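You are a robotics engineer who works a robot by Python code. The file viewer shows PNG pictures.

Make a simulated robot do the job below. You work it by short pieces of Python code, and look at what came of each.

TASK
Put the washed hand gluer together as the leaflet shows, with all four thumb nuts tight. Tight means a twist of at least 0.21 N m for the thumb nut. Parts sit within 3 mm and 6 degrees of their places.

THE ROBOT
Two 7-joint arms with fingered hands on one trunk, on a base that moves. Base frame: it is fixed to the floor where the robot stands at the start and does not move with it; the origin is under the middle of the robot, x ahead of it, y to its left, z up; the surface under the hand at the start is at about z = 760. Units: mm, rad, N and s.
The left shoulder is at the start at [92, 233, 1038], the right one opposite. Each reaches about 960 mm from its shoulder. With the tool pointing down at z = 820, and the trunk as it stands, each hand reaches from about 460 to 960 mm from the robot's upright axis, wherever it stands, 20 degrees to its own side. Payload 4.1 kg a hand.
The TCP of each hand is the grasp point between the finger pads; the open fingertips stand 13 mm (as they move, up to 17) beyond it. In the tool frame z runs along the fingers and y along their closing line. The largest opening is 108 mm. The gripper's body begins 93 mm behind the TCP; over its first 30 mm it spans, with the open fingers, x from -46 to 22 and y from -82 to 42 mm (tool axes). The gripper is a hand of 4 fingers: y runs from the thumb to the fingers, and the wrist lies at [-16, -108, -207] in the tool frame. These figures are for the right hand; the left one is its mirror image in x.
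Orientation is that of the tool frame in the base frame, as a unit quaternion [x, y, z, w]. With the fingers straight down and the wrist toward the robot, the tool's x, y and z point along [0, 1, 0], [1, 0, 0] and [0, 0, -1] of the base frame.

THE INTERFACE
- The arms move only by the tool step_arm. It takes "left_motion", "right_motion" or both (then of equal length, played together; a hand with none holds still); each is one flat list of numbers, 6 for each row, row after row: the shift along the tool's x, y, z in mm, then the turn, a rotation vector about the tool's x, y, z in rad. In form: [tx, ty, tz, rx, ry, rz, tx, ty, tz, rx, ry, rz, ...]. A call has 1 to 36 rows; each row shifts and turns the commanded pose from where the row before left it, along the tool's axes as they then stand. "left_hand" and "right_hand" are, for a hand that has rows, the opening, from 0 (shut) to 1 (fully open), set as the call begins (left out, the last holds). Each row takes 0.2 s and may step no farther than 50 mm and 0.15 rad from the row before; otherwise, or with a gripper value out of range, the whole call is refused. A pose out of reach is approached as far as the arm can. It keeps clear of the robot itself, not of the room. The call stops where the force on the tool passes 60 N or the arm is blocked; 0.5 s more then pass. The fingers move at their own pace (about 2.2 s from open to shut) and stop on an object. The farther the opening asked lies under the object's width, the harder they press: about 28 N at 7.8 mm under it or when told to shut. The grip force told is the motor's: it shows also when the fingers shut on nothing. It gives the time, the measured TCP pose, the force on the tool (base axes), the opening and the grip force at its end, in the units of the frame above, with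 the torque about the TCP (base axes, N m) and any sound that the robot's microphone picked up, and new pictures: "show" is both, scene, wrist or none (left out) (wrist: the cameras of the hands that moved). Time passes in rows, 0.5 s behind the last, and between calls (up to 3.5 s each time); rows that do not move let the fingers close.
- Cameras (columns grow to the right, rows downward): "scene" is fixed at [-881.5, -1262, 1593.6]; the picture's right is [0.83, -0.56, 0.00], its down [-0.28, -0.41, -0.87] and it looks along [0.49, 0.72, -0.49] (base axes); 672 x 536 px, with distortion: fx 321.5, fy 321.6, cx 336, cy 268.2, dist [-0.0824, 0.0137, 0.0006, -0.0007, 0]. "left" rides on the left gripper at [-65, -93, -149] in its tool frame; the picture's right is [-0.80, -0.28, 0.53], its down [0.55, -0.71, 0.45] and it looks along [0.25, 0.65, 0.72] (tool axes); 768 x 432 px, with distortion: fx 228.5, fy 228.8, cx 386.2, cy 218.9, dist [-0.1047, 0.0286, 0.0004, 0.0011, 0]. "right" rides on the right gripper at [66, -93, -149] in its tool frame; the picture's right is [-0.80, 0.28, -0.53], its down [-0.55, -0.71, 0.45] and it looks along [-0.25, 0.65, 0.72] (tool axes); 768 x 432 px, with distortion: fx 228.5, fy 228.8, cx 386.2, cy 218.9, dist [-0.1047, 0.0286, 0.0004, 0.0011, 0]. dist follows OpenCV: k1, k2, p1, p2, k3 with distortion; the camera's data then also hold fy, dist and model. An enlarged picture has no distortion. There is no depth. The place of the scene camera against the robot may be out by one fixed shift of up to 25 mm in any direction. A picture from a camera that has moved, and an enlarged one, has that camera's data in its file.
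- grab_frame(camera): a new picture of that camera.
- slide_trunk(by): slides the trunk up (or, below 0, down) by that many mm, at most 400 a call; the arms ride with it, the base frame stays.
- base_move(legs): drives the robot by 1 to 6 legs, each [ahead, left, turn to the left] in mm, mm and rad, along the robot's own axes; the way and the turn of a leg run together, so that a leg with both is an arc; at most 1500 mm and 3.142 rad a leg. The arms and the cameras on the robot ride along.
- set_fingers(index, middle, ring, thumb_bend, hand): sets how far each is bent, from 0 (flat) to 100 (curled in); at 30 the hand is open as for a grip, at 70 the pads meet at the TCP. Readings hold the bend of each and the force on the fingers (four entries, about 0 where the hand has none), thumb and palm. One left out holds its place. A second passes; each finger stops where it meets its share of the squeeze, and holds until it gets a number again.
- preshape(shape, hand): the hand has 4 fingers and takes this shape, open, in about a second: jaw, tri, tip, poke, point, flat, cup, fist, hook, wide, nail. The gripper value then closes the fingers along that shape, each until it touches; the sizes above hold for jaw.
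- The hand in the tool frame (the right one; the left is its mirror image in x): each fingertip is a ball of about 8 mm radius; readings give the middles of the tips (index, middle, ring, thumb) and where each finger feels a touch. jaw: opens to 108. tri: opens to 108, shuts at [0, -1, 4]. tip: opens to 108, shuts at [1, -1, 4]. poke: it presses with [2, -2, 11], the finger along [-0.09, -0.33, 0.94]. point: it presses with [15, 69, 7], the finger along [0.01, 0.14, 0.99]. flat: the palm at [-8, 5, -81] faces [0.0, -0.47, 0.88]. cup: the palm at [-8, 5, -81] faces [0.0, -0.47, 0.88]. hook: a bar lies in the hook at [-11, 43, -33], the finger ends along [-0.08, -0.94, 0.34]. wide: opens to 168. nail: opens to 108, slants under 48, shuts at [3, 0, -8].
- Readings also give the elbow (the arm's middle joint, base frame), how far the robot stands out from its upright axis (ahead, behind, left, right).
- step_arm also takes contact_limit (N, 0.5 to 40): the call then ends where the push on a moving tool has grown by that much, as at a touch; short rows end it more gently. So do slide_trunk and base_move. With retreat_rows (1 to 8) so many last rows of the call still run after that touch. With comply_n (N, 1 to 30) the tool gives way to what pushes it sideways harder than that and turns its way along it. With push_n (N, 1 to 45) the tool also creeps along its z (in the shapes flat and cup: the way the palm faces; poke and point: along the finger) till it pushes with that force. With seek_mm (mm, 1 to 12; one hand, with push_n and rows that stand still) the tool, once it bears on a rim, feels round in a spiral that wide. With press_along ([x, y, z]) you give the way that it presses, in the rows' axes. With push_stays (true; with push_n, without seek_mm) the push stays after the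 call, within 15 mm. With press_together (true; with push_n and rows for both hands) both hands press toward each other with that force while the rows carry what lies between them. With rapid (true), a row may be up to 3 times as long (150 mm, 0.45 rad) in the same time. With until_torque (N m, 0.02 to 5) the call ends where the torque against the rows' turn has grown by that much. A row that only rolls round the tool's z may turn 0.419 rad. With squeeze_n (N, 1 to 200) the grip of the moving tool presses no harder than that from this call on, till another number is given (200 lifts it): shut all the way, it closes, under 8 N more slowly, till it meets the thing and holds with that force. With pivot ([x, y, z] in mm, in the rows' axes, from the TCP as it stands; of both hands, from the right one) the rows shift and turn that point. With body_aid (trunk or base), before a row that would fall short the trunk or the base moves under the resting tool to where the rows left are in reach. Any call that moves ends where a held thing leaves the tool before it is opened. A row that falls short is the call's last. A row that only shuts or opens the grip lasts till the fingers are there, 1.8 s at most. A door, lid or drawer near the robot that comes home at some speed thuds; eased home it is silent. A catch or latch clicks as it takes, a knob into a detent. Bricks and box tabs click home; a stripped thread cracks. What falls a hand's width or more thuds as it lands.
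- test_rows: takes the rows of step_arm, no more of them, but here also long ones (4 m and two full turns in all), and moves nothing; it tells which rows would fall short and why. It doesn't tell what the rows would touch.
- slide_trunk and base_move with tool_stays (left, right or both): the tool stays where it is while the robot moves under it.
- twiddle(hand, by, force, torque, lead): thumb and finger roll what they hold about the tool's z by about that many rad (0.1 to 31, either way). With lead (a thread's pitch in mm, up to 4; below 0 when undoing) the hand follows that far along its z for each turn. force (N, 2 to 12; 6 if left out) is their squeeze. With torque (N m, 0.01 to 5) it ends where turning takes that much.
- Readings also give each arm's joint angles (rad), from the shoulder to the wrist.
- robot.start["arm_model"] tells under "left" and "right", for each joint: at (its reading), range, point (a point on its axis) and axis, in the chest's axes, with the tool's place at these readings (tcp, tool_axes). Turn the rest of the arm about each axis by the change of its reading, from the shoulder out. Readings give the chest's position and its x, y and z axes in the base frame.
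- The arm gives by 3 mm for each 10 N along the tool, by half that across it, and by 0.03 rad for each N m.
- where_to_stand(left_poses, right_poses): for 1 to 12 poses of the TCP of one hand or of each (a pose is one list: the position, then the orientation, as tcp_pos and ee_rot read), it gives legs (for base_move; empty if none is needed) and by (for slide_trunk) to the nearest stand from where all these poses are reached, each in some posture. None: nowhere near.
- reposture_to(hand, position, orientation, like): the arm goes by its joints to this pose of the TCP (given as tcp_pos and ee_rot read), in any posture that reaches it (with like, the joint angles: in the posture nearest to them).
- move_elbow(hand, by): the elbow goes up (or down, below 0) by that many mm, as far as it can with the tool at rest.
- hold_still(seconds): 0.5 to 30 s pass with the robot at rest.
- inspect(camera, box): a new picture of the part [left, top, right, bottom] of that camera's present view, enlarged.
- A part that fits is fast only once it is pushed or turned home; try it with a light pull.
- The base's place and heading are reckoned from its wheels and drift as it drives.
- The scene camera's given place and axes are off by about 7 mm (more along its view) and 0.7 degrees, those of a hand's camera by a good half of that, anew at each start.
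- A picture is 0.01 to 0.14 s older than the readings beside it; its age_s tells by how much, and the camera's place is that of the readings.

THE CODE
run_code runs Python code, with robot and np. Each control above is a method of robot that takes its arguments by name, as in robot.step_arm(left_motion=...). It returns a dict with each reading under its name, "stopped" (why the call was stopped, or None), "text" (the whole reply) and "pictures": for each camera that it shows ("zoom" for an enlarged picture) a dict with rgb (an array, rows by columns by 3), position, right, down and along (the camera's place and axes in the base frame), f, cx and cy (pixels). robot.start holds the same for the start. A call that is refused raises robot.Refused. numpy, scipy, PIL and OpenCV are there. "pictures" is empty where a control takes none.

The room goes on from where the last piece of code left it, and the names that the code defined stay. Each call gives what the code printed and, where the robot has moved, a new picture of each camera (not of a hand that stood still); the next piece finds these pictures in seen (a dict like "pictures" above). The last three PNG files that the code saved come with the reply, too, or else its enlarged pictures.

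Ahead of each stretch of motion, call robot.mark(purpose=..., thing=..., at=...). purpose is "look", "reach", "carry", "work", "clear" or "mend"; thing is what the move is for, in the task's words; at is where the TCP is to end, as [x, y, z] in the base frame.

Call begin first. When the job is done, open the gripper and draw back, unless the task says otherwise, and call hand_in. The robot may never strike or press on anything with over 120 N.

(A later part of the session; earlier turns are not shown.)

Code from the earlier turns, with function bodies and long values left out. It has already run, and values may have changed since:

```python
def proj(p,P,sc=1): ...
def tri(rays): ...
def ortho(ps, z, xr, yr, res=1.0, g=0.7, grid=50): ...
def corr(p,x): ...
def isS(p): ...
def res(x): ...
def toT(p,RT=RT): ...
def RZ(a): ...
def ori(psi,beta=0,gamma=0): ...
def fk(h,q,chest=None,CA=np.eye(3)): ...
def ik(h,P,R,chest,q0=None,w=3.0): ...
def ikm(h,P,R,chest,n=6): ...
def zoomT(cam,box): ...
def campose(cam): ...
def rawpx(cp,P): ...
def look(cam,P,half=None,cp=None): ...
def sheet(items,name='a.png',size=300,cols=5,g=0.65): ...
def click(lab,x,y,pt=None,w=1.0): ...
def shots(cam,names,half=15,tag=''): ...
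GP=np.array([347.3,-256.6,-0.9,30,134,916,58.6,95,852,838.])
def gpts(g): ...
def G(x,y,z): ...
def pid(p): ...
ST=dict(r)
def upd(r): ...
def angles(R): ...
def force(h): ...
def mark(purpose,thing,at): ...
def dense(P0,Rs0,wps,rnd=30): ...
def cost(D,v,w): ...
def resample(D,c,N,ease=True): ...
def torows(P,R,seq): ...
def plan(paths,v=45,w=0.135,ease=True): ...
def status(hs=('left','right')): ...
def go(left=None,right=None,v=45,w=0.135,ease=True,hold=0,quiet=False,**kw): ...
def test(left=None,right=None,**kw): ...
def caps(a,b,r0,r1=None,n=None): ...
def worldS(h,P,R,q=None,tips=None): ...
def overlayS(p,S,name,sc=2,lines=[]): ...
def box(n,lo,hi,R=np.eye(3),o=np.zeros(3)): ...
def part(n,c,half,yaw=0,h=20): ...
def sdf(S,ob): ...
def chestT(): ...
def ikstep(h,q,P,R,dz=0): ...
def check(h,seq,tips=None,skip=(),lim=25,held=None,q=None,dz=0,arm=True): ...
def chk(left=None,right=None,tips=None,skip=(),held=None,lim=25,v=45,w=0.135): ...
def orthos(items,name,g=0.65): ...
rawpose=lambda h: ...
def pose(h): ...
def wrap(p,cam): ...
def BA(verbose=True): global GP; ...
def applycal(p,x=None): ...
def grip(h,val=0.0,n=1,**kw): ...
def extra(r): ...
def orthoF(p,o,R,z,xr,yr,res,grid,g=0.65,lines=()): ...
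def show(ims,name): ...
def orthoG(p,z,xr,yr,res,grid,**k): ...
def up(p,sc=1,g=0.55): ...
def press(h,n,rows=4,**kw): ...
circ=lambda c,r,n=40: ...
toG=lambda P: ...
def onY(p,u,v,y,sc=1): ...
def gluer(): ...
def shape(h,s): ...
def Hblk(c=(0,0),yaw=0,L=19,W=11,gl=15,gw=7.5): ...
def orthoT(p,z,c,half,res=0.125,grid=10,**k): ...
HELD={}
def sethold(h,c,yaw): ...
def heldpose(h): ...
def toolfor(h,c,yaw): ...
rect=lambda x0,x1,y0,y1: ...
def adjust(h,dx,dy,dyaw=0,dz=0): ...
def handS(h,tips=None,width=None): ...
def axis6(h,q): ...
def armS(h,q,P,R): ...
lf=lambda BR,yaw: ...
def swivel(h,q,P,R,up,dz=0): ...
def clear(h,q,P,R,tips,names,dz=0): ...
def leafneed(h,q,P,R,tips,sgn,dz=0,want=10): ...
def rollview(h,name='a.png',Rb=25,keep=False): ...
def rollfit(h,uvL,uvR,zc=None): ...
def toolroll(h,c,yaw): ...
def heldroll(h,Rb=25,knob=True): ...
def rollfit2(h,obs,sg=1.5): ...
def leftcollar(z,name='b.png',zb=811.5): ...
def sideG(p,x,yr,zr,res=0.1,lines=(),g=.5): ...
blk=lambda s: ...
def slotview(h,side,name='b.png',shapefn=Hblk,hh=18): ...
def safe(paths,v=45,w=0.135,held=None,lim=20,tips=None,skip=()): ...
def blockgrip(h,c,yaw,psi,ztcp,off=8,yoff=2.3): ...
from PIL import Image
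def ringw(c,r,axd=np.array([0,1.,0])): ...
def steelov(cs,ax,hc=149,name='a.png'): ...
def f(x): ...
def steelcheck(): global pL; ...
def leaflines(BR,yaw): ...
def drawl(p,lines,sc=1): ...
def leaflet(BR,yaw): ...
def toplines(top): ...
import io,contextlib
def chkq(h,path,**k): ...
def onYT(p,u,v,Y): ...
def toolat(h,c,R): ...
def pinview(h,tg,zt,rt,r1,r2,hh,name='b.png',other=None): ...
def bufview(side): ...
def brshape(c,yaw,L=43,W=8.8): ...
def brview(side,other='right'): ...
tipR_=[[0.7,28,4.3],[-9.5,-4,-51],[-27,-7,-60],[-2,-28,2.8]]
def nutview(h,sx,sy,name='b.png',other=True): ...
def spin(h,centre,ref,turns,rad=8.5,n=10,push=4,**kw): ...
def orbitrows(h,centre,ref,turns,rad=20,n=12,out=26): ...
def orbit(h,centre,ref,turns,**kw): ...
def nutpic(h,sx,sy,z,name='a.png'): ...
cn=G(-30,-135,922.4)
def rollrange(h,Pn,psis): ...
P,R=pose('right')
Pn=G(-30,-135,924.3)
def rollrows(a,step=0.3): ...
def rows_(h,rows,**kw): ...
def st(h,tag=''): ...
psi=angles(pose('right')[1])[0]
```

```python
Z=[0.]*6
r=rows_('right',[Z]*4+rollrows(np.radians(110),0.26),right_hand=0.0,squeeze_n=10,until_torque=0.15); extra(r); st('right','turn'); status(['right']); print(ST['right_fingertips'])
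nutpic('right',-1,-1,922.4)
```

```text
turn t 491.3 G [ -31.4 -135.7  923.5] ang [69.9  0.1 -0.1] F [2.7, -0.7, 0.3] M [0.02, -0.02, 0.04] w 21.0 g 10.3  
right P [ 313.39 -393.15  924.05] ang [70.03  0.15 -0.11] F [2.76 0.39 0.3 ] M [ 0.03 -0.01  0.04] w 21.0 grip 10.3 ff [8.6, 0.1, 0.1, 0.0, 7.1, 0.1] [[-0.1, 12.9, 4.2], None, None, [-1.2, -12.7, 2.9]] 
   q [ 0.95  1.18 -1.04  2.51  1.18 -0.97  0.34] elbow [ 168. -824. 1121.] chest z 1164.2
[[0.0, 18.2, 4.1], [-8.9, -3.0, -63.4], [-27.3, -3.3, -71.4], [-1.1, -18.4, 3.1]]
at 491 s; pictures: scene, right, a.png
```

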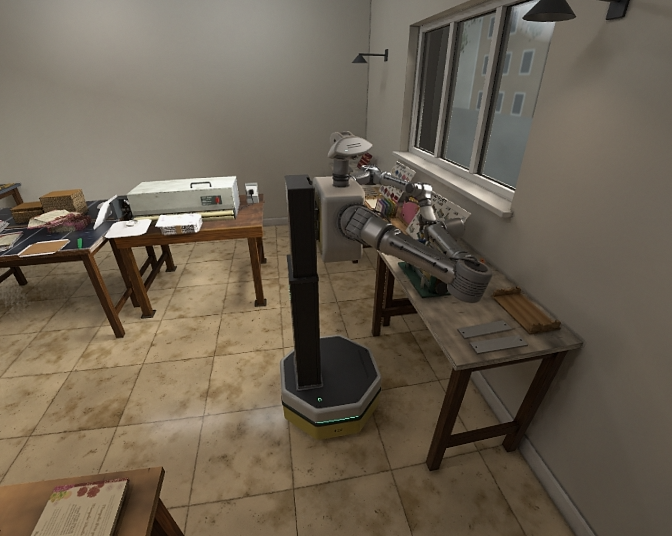

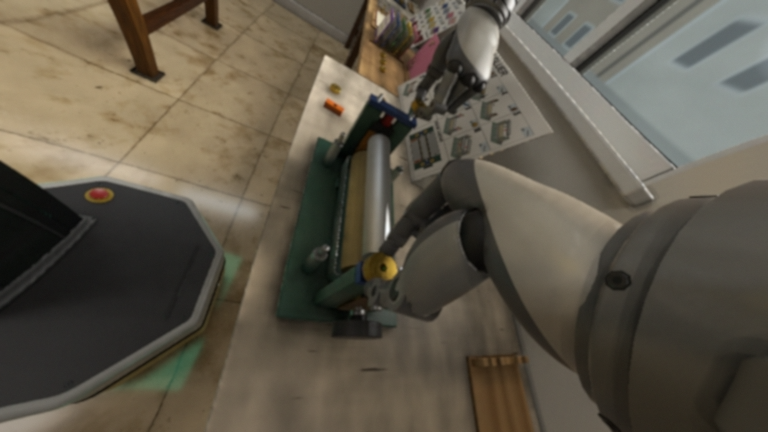

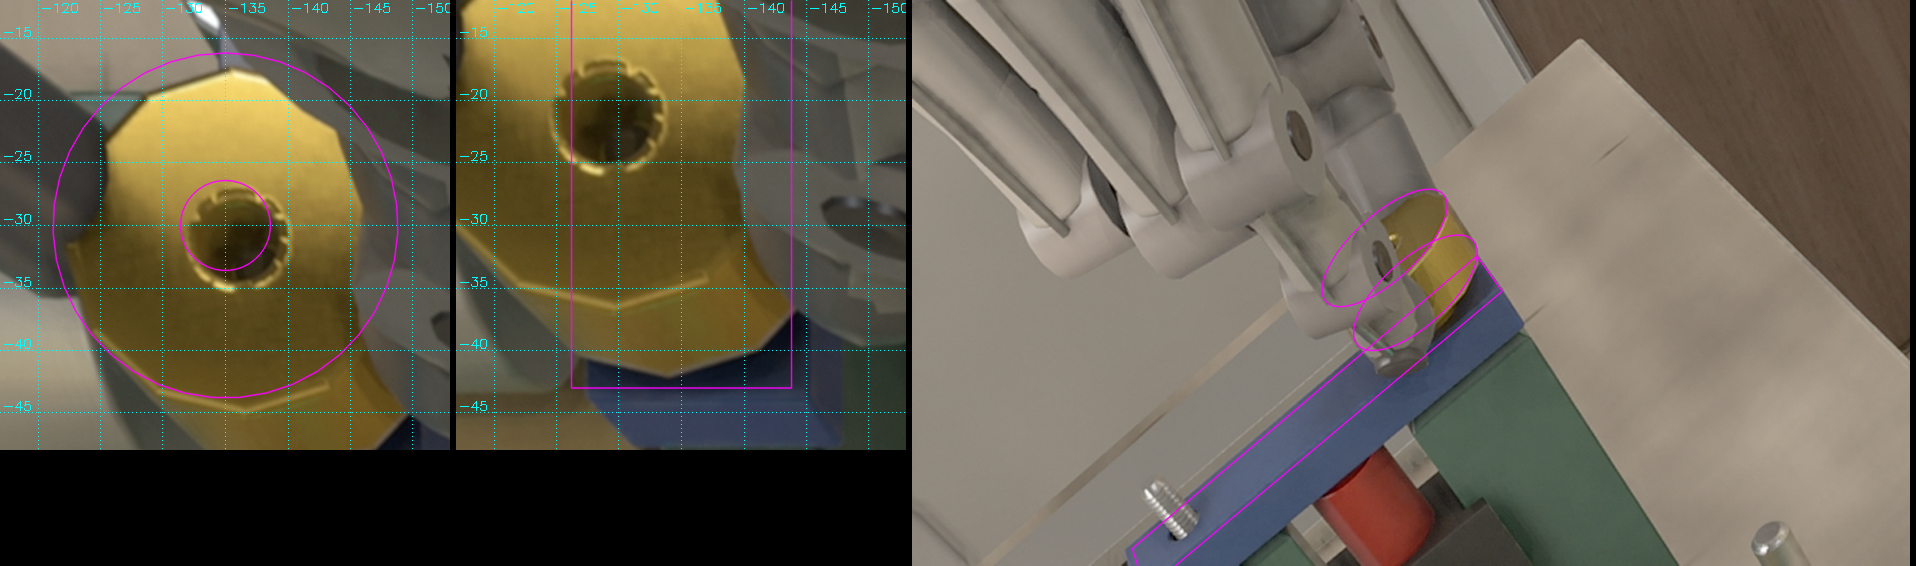

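```python
def rundown(h,psi_hi,psi_lo,zmin,nmax,op=0.335,step=0.33,tq=0.12,shift=(0,0)):
    """strokes clockwise from psi_hi to psi_lo; begins with the way back; returns True at a torque stop"""
    for k in range(nmax):
        P,R=rawpose(h); psi=angles(R)[0]; back=np.radians((psi_hi-psi+90)%360-90)
        dz=min(np.radians(psi_hi-psi_lo)/(2*np.pi),max(0,ZC[h]-zmin)); ZC[h]-=dz
        d=R.T@np.r_[shift[0]*(k==0),shift[1]*(k==0),-dz]
        r=rows_(h,[[0.]*6,np.r_[d,0,0,0]]+rollrows(-back,step),**{h+'_hand':op})
        if r['stopped']: st(h,'back'); return None
        r=rows_(h,[[0.]*6]*3+rollrows(np.radians(psi_hi-psi_lo),step),squeeze_n=10,until_torque=tq,**{h+'_hand':0.0}); extra(r); st(h,'%d'%k)
        if r['stopped']: return True
    return False
ZC={'right':923.9}
mark('work','thumb nut',G(-30,-135,921))
print(rundown('right',182,72,921,6,shift=(0.6,0)))
nutpic('right',-1,-1,920.6)
```

```text
0 t 497.7 G [ -29.1 -135.   923.1] ang [72.   0.4 -0.1] F [2.7, -1.4, 0.7] M [-0.01, -0.02, 0.0] w 24.4 g 9.9  
1 t 504.1 G [ -28.7 -134.6  924.4] ang [72.   0.2 -0.3] F [1.9, 0.8, 0.0] M [0.02, -0.05, 0.01] w 21.7 g 9.6  
2 t 510.5 G [ -30.4 -136.2  923.2] ang [71.9  0.2 -0.2] F [2.5, -1.3, -0.1] M [0.0, -0.05, 0.02] w 23.2 g 4.0  
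3 t 517.3 G [ -30.3 -135.9  923.3] ang [72.1  0.3 -0. ] F [-1.4, 0.4, 0.6] M [-0.02, 0.03, 0.15] w 23.5 g 9.9  
  >> stopped in row 6 (right hand): the torque grew by the amount asked; the commanded pose is now the measured one
4 t 523.1 G [ -30.7 -133.2  923.1] ang [152.4   0.2  -0.3] F [-2.9, -0.7, 0.0] M [0.01, 0.02, 0.01] w 21.2 g 10.2 stopped in row 6 (right hand): the torque grew by the amount asked; the commanded pose is now the measured one 
True
at 523 s; pictures: scene, right, a.png
```

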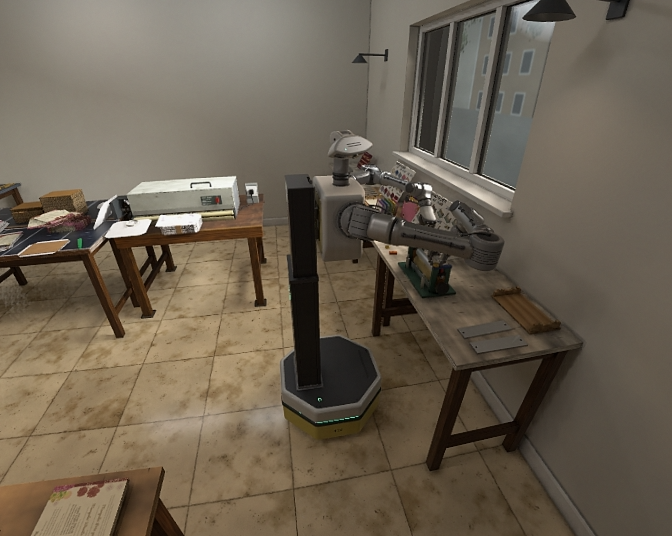

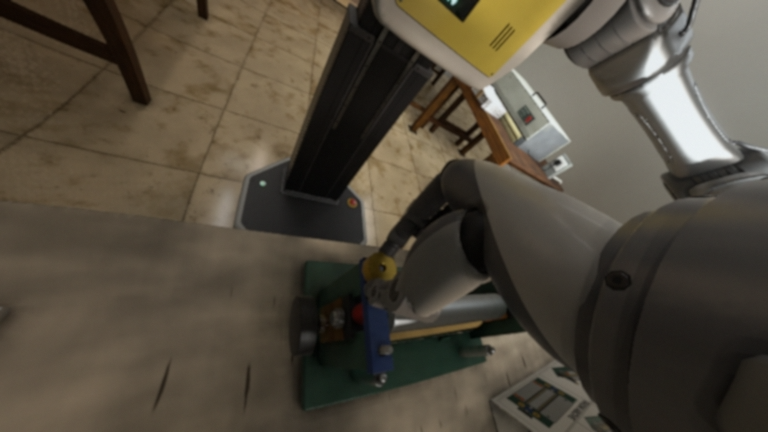

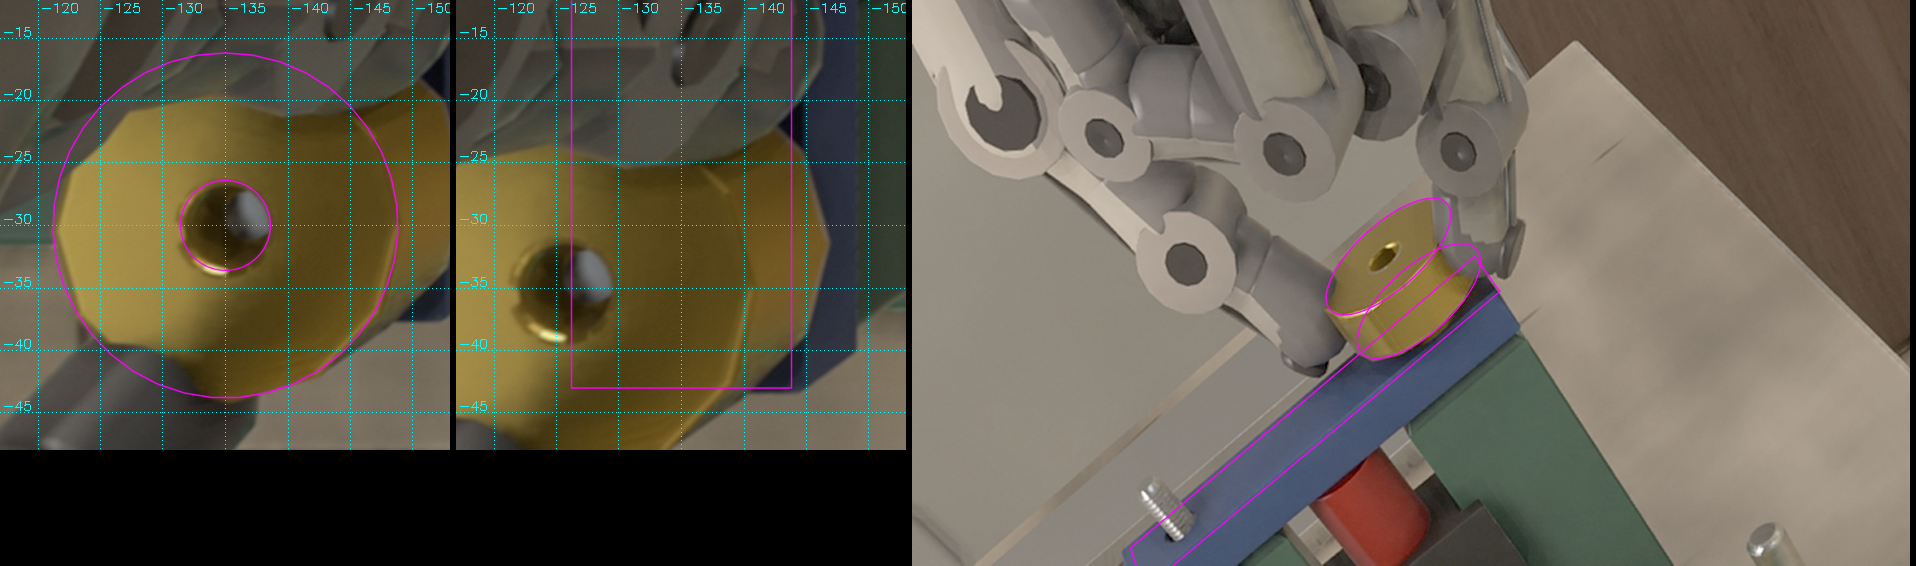

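```python
P,R=pose('right'); Pn=G(-30.2,-135.2,920.3)
mark('work','thumb nut',Pn)
r=rows_('right',[Z,Z],right_hand=0.335)
go(right=[(np.r_[Pn[:2],P[2]],ori(135),0),(Pn,ori(122))],v=5,w=0.14,ease=False)
r=rows_('right',[Z]*5,right_hand=0.0,squeeze_n=24); st('right','grip'); print(ST['right_touch'])
for k in range(6):
    r=rows_('right',[[0,0,0,0,0,0.05]]*2+[Z]); extra(r); st('right',k)
    if ST['right_moment'][2]>0.27 or r['stopped']: break
status(['right'])
nutpic('right',-1,-1,920.6)
```

```text
right P [ 313.5  -392.1   920.28] ang [121.91   0.13  -0.01] F [-0.23  0.55 -0.5 ] M [-0.02 -0.01 -0.03] w 36.0 grip 0.0 ff [0.0, 0.1, 0.1, 0.0, 0.0, 0.0]  
   q [ 1.21  1.08 -1.15  2.2   2.   -1.11 -0.89] elbow [ 224. -778. 1165.] chest z 1166.6
grip t 528.2 G [ -30.4 -134.7  920.2] ang [121.8   0.1  -0.1] F [0.2, -0.1, 1.1] M [0.0, -0.02, -0.06] w 22.1 g 24.2  
[[1.2, 13.7, 3.9], None, None, [-0.7, -13.2, 3.2]]
0 t 529.3 G [ -30.7 -134.7  920.5] ang [116.2  -0.1   0.1] F [0.4, 1.8, -0.1] M [-0.02, 0.01, 0.14] w 21.4 g 23.6  
1 t 530.4 G [ -31.1 -134.7  920.4] ang [110.8   0.1   0.1] F [0.8, 1.4, 0.1] M [-0.02, 0.02, 0.22] w 21.4 g 24.1  
2 t 531.5 G [ -31.1 -134.8  920.4] ang [105.   -0.2  -0. ] F [-0.6, 2.2, -0.2] M [0.02, 0.01, 0.22] w 21.0 g 23.8  
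3 t 532.6 G [ -31.2 -134.8  920.4] ang [99.3  0.  -0.1] F [0.2, 2.5, -0.4] M [0.01, 0.01, 0.25] w 21.1 g 23.7  
4 t 533.7 G [ -30.1 -134.4  920.8] ang [93.5 -0.1  0.1] F [0.8, 2.4, 0.4] M [0.04, -0.02, 0.27] w 21.0 g 23.9  
5 t 534.8 G [ -30.2 -134.   921. ] ang [87.8 -0.   0.1] F [0.4, 2.3, -0.2] M [0.06, -0.03, 0.25] w 21.1 g 23.8  
right P [ 313.66 -392.02  920.39] ang [87.88  0.    0.13] F [-0.51  2.28 -0.2 ] M [ 0.07 -0.    0.25] w 21.1 grip 23.8 ff [23.2, 0.0, 0.0, 0.1, 20.6, 0.0] [[0.4, 12.0, 3.7], None, None, [0.2, -13.7, 2.2]] 
   q [ 1.18  1.22 -1.24  2.42  1.52 -0.81 -0.11] elbow [ 185. -813. 1175.] chest z 1163.6
at 535 s; pictures: scene, right, a.png
```

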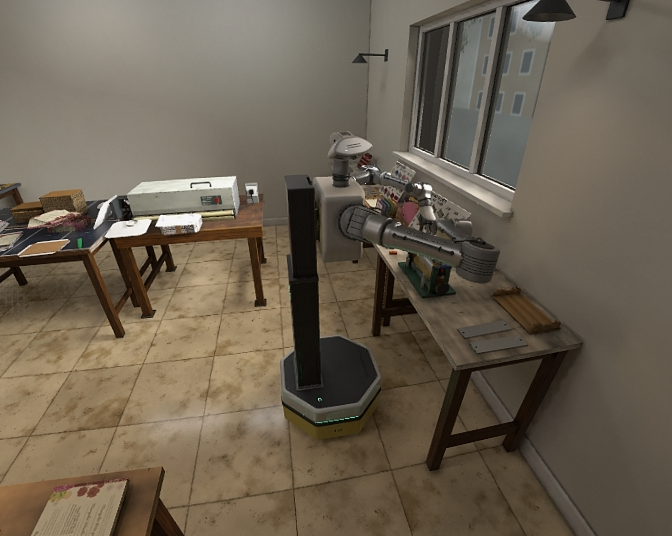

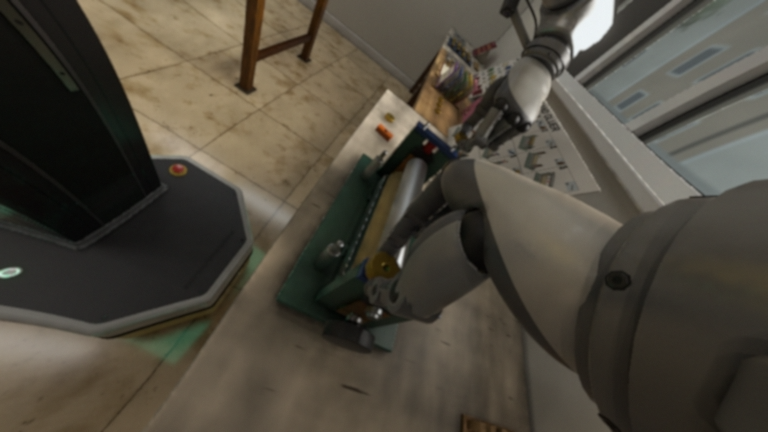

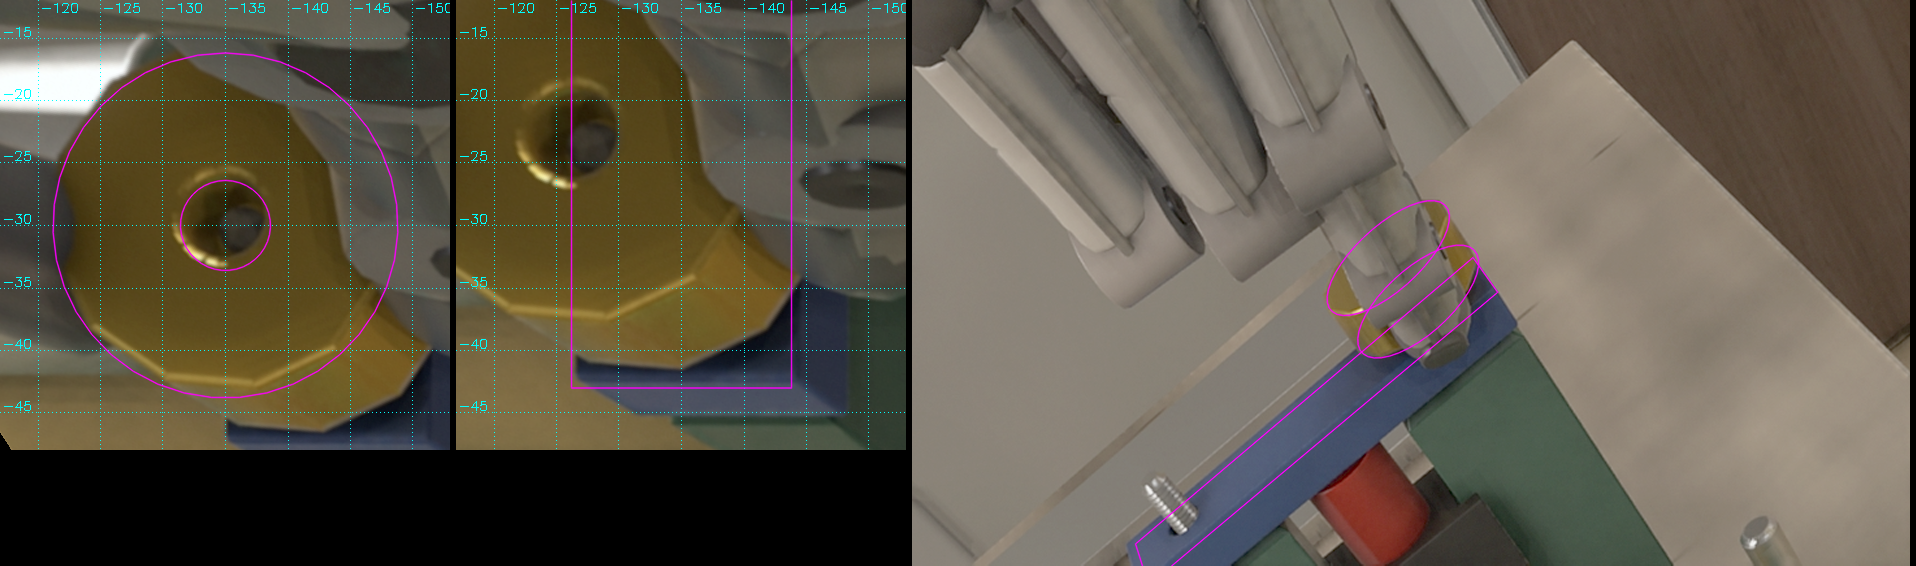

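```python
r=rows_('right',[[0,0,0,0,0,0.07]]*4+[Z]); extra(r); st('right')
for k in range(3):
    r=upd(robot.hold_still(seconds=0.5)) if k==0 else r
    if k==0: st('right'); print([l for l in r['text'].split('\n') if 'right_m' in l])
status(['right'])
nutpic('right',-1,-1,920.6)
```

```text
t 536.3 G [ -31.7 -133.   920.3] ang [71.8 -0.3 -0.1] F [0.8, 3.4, -0.1] M [0.03, 0.02, 0.35] w 21.1 g 23.6  
 t 536.8 G [ -31.7 -133.   920.3] ang [71.8 -0.3 -0.1] F [2.6, 1.7, -0.2] M [0.02, 0.01, 0.34] w 21.1 g 24.0  
['right_mean force: [1.74, 2.14, -0.01]', 'right_moment: [0.02, 0.01, 0.34]']
right P [ 312.99 -391.49  920.38] ang [71.95 -0.19 -0.02] F [ 1.75  2.57 -0.2 ] M [0.01 0.02 0.34] w 21.1 grip 24.0 ff [24.1, 0.0, 0.0, 0.0, 21.3, 0.0] [[-0.1, 12.3, 4.2], None, None, [0.0, -13.8, 2.4]] 
   q [ 1.09  1.23 -1.23  2.5   1.17 -0.84  0.34] elbow [ 176. -820. 1159.] chest z 1163.6
at 537 s; pictures: scene, right, a.png
```

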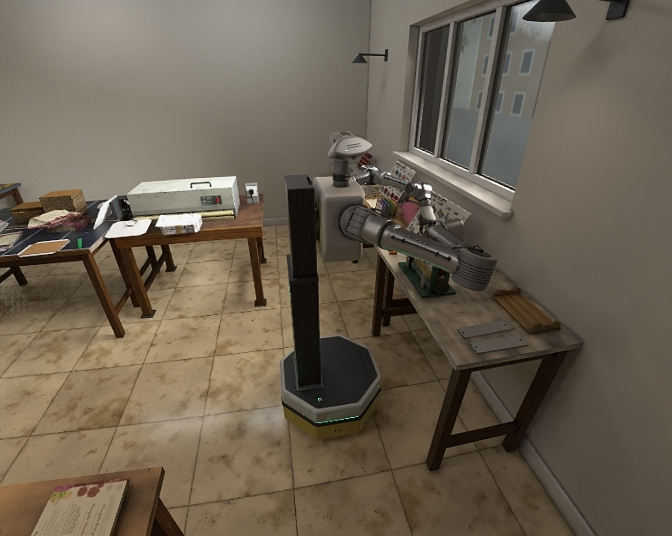

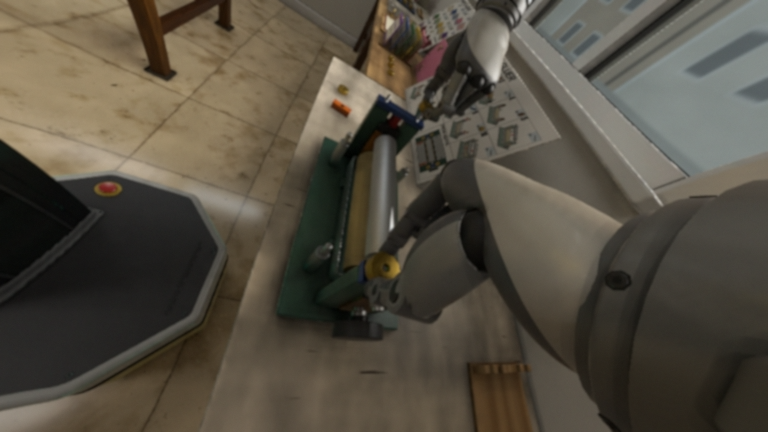

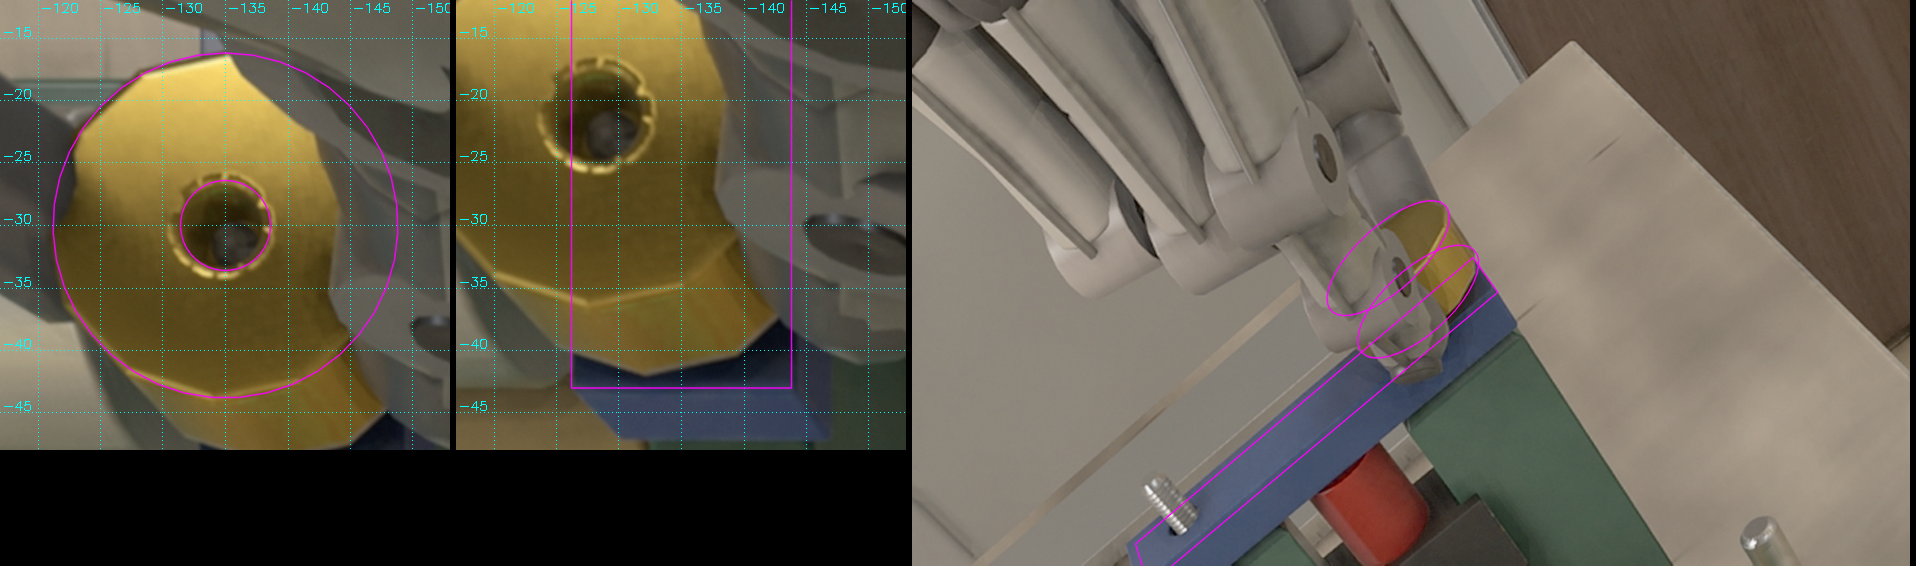

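```python
mark('clear','thumb nut',pose('right')[0])
r=rows_('right',[Z,Z,Z],right_hand=0.38)
box('nutFR',(-44,-149,908),(-16,-121,921),RZ(GP[2]),G(0,0,0)*[1,1,0])
P,R=pose('right')
pr=[(P+[0,0,32],R,14),(np.r_[350,-490,950],ori(78),40),(np.r_[400,-600,880],ori(80))]
if safe({'right':pr},lim=15):
    mark('clear','thumb nut',pr[-1][0])
    go(right=pr)
def rollrange(h,Pn,psis,skip=(),tips=None):
    P,R=pose(h); p0=angles(R)[0]
    for psi in psis:
        rows,seq=plan({h:[(Pn+[0,0,25],ori(p0)),(Pn,ori(p0)),(Pn,ori((psi+p0)/2)),(Pn,ori(psi))]},45,0.14,False)
        t=robot.test_rows(**{h+'_motion':[float(x) for x in rows[h][:36].ravel()]})['text']
        b=io.StringIO()
        with contextlib.redirect_stdout(b): check(h,seq[h],lim=14,tips=tips,skip=skip)
        print(psi,t.split('\n')[0][:110],'|',b.getvalue().replace('\n',' ')[10:])
rollrange('left',G(30,135,912),(-200,-185,-170,-60,-45,-30),skip=('studBL',))
po=look('right',G(-30,-135,908),half=30); show([up(po,2,.7)],'a.png')
```

```text
right rows 8 ik err 0.3 end q [ 1.    1.45 -1.15  1.98  2.03 -0.87 -0.87] 
   near: {'nutFR': (7.3, 0, (0, 28, 5))}
right P [ 398.83 -600.52  879.91] ang [79.81 -0.19 -0.05] F [-0.45  0.03 -0.4 ] M [-0.02  0.03  0.  ] w 41.3 grip 0.2 ff [0.0, 0.0, 0.0, 0.1, 0.0, 0.0]  
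   q [ 0.99  1.45 -1.14  2.    2.01 -0.86 -0.84] elbow [ 103. -864. 1189.] chest z 1164.4
-200 every row is in reach | 15 ik err 0.4 end q [ 1.37  0.78 -1.26  1.81  2.07 -1.9  -2.11]     near: {'bridgeL': (3.5, 14, (-2, 18, -6)), 'postBL': (13.1, 14, (-2, 18, -6)), 'bufL': (13.3, 12, (-2, 18, -6))} 
-185 every row is in reach | 13 ik err 0.4 end q [ 1.3   0.81 -1.17  1.79  2.1  -1.85 -1.91]     near: {'bridgeL': (3.5, 12, (-2, 18, -7)), 'postBL': (13.1, 7, (-2, 18, -6)), 'bufL': (13.3, 11, (-2, 18, -6))} 
-170 every row is in reach | 11 ik err 0.4 end q [ 1.24  0.85 -1.1   1.79  2.11 -1.76 -1.71]     near: {'bridgeL': (3.5, 10, (-2, 18, -6)), 'postBL': (13.1, 7, (-2, 18, -6)), 'bufL': (13.3, 10, (-2, 18, -6))} 
-60 every row is in reach | 5 ik err 0.0 end q [ 0.95  1.23 -1.08  2.36  1.16 -0.9   0.35]     near: {'bridgeL': (5.5, 4, (-2, 18, -6))} 
-45 every row is in reach | 7 ik err 0.0 end q [ 0.9   1.2  -1.06  2.42  0.91 -1.02  0.72]     near: {'bridgeL': (4.4, 6, (-2, 18, -6))} 
-30 every row is in reach | 8 ik err 0.0 end q [ 0.87  1.14 -1.06  2.46  0.73 -1.21  1.03]     near: {'bridgeL': (3.5, 7, (0, -19, -7)), 'postBL': (13.3, 7, (0, -19, -7)), 'bufL': (13.4, 7, (0, -19, -7))}
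at 542 s; pictures: scene, right, a.png
```

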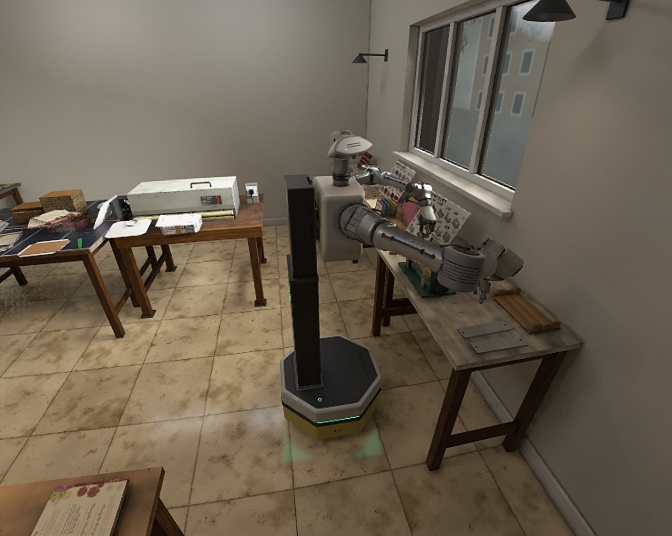

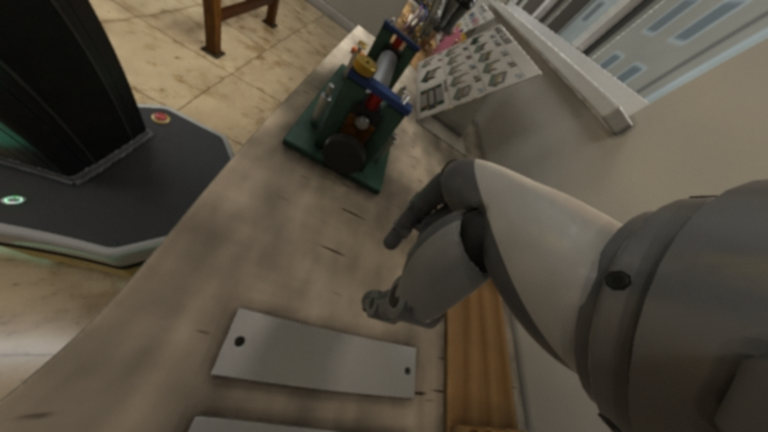

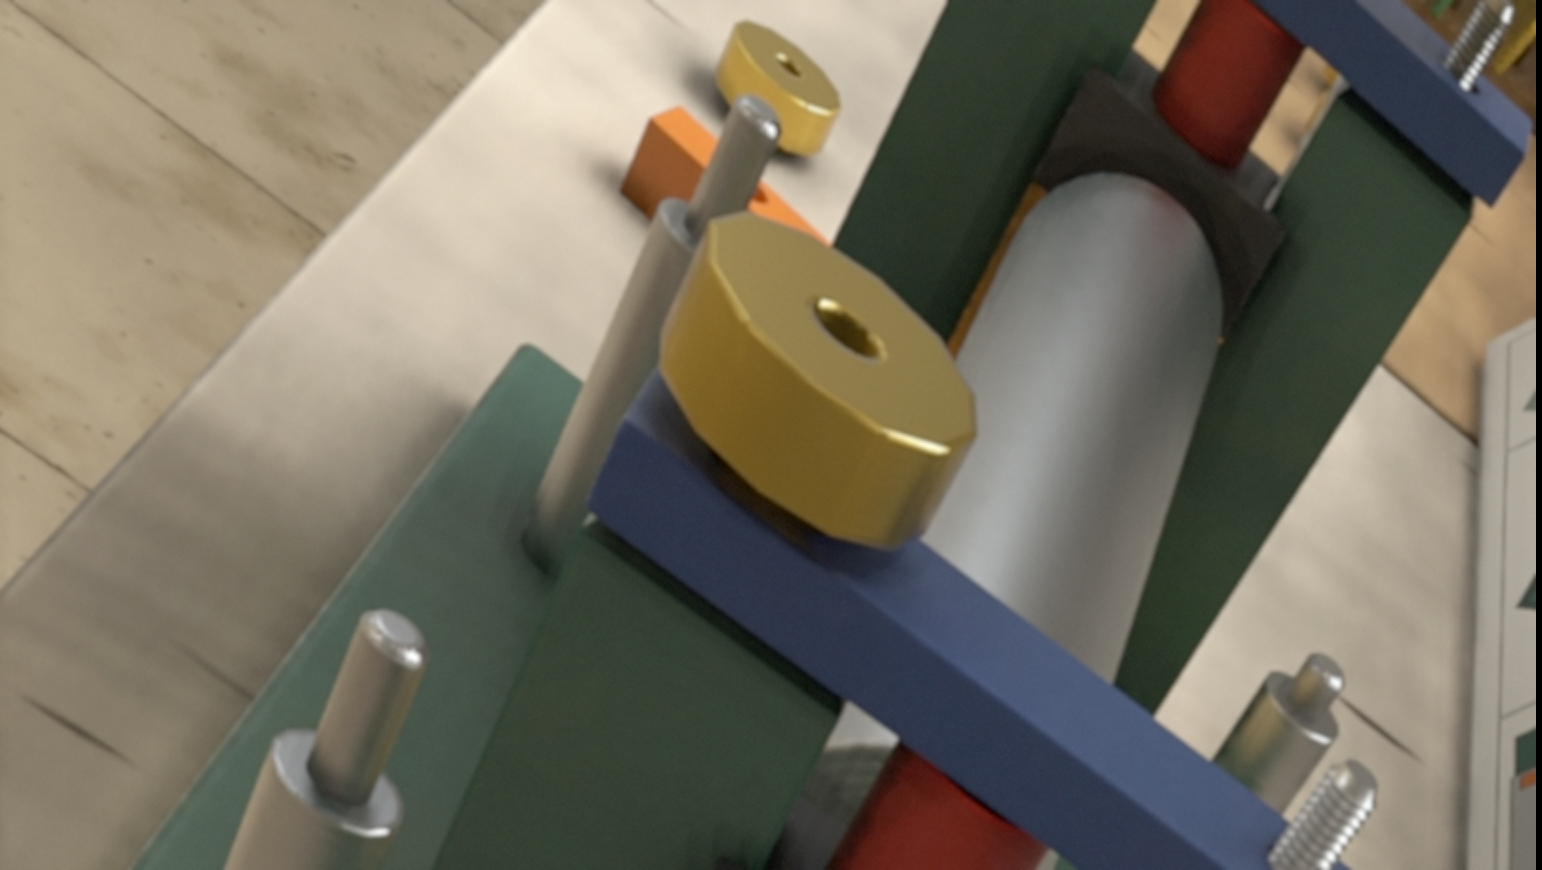

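```python
ring=lambda x,y,zz,r:[G(a,b,zz) for a,b in circ((x,y),r)]
br=lambda y,z:[G(a,b,z) for a,b in rect(-43,43,y-8.8,y+8.8)]
pn1=look('right',np.array([271.3,99.3,766]),half=20)
rw=lambda c,zz,r:[np.r_[a,b,zz] for a,b in circ(c,r)]
pz=look('right',G(-10,-135,908),half=42)
show([drawl(pz,[ring(-30,-135,920.7,13.8),ring(-30,-135,910.9,13.8),br(-135,906.5),br(-135,898.7),ring(30,-135,918.4,2.4)],2)],'a.png')
ps=look('scene',G(-30,-135,908),half=40)
show([drawl(pn1,[rw((271.3,99.3),772.6,13.8),rw((271.3,99.3),762.8,13.8)],1),up(ps,1,.7)],'b.png')
```

```text
at 542 s; pictures: a.png, b.png
```

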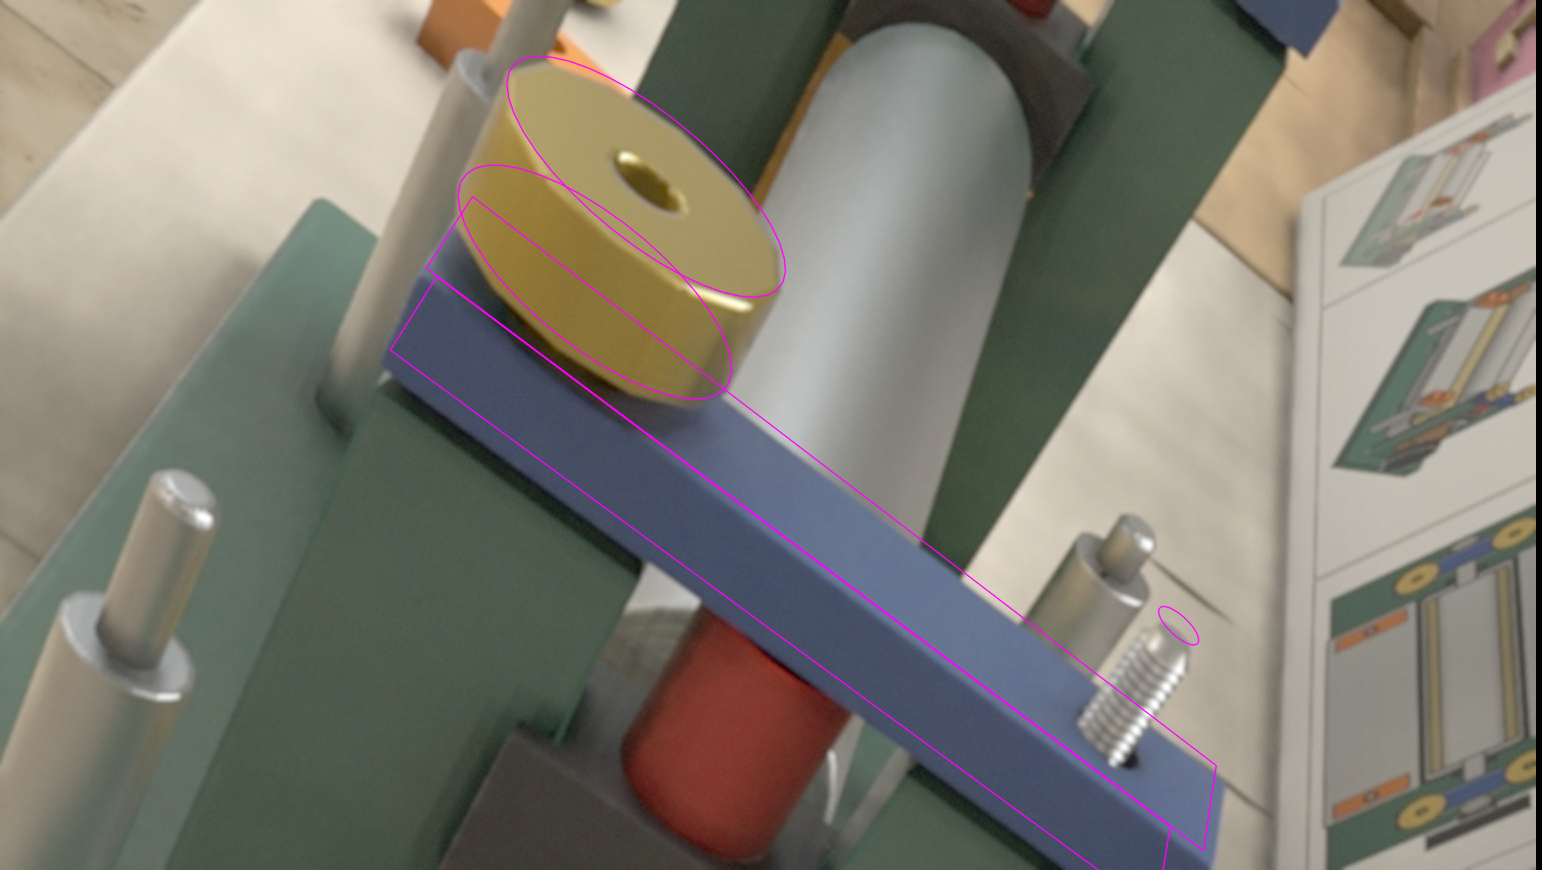

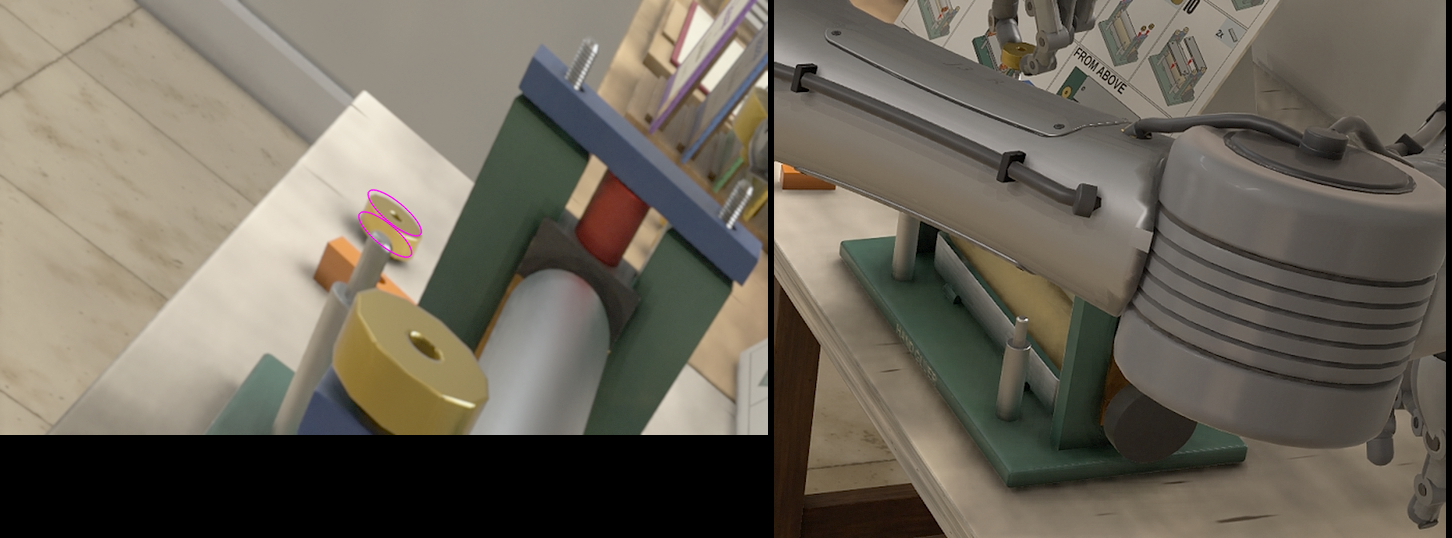

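```python
nutview('left',1,1,'c.png')
im=Image.open('c.png'); im.save('a.png')
```

```text
left held in G [ 31.46 135.28 936.92] tilt [-0.08  0.03]
at 542 s; pictures: none, as the robot has not moved
```

View /workdir/runs/start0/c.png

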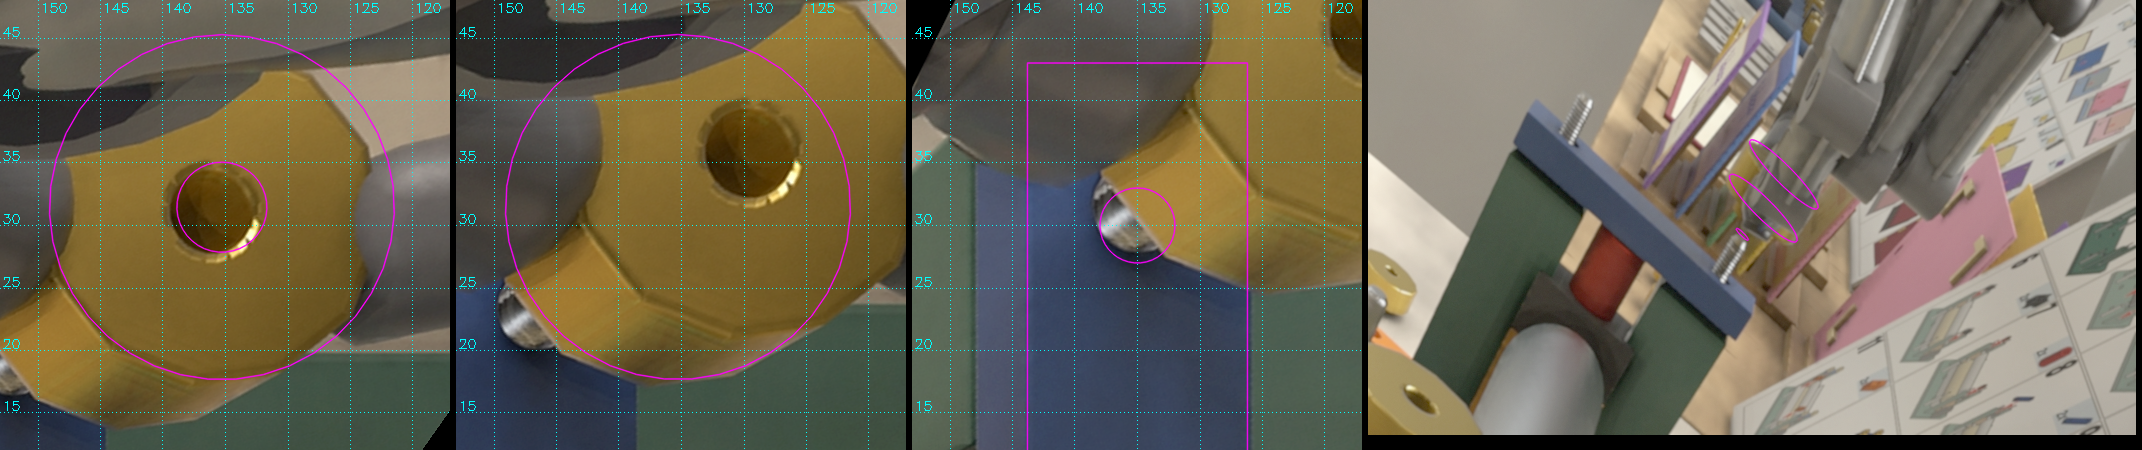

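```python
import inspect as _i
print(ZC, HELD)
print(pose('left')[0], angles(pose('left')[1]))
```

```text
{'right': np.float64(922.3722222222223)} {'left': (array([ -0.7 ,   0.79, -10.24]), array([[ 1.  ,  0.08, -0.  ],
       [ 0.08, -1.  , -0.  ],
       [-0.  ,  0.  , -1.  ]]))}
[ 377.69 -121.57  926.68] [-89.47  -0.14   0.05]
at 542 s; pictures: none, as the robot has not moved
```

```python
p=nutview('left',1,1)
st('left')
```

```text
left held in G [ 31.46 135.28 936.92] tilt [-0.08  0.03]
 t 541.8 G [ 31.4 136.2 927. ] ang [-89.4  -0.1   0.1] F [-0.4, 0.2, -0.7] M [-0.02, 0.03, -0.01] w 21.1 g 8.1
at 542 s; pictures: none, as the robot has not moved
```

View /workdir/runs/start0/b.png

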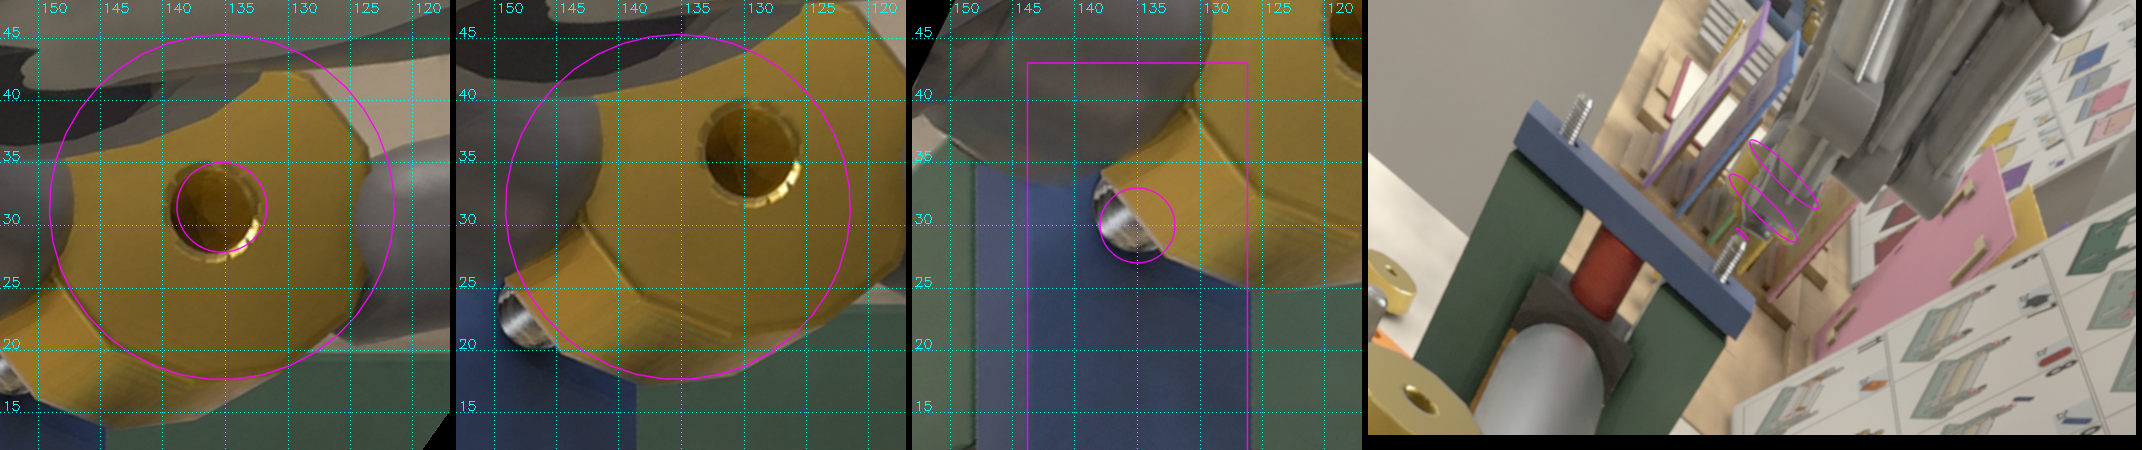

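```python
Pa,Ra=adjust('left',-0.6,-0.2)
mark('carry','thumb nut',Pa+[0,0,-11.5])
go(left=[(Pa+[0,0,-3],Ra),(Pa+[0,0,-12.5],Ra)],v=1.8,contact_limit=2.5); st('left')
p=nutview('left',1,1)
```

```text
STOPPED stopped in row 9 (left hand): the force on the tool changed by as much as was asked; the commanded pose now lies on the row's line, as far along as the tool got
  >> stopped in row 9 (left hand): the force on the tool changed by as much as was asked; the commanded pose now lies on the row's line, as far along as the tool got
left P [ 375.74 -123.3   914.54] ang [-89.54  -0.2    0.  ] F [ 1.02 -1.42 -1.2 ] M [0.   0.   0.01] w 21.7 grip 8.3 ff [7.9, 0.1, 0.0, 0.0, 6.4, 0.0] [[-1.6, 12.9, -8.3], None, None, [0.4, -13.2, -9.8]] 
   q [ 1.04  1.2  -1.04  2.2   1.73 -0.96 -0.44] elbow [ 183.  261. 1146.] chest z 1164.4
 t 545.2 G [ 29.6 134.6 914.8] ang [-89.4  -0.1   0.1] F [0.4, -1.7, -1.2] M [0.0, 0.0, 0.01] w 21.7 g 8.3 stopped in row 9 (left hand): the force on the tool changed by as much as was asked; the commanded pose now lies on the row's line, as far along as the tool got 
left held in G [ 29.53 133.56 924.78] tilt [-0.03  0.08]
at 545 s; pictures: scene, left
```

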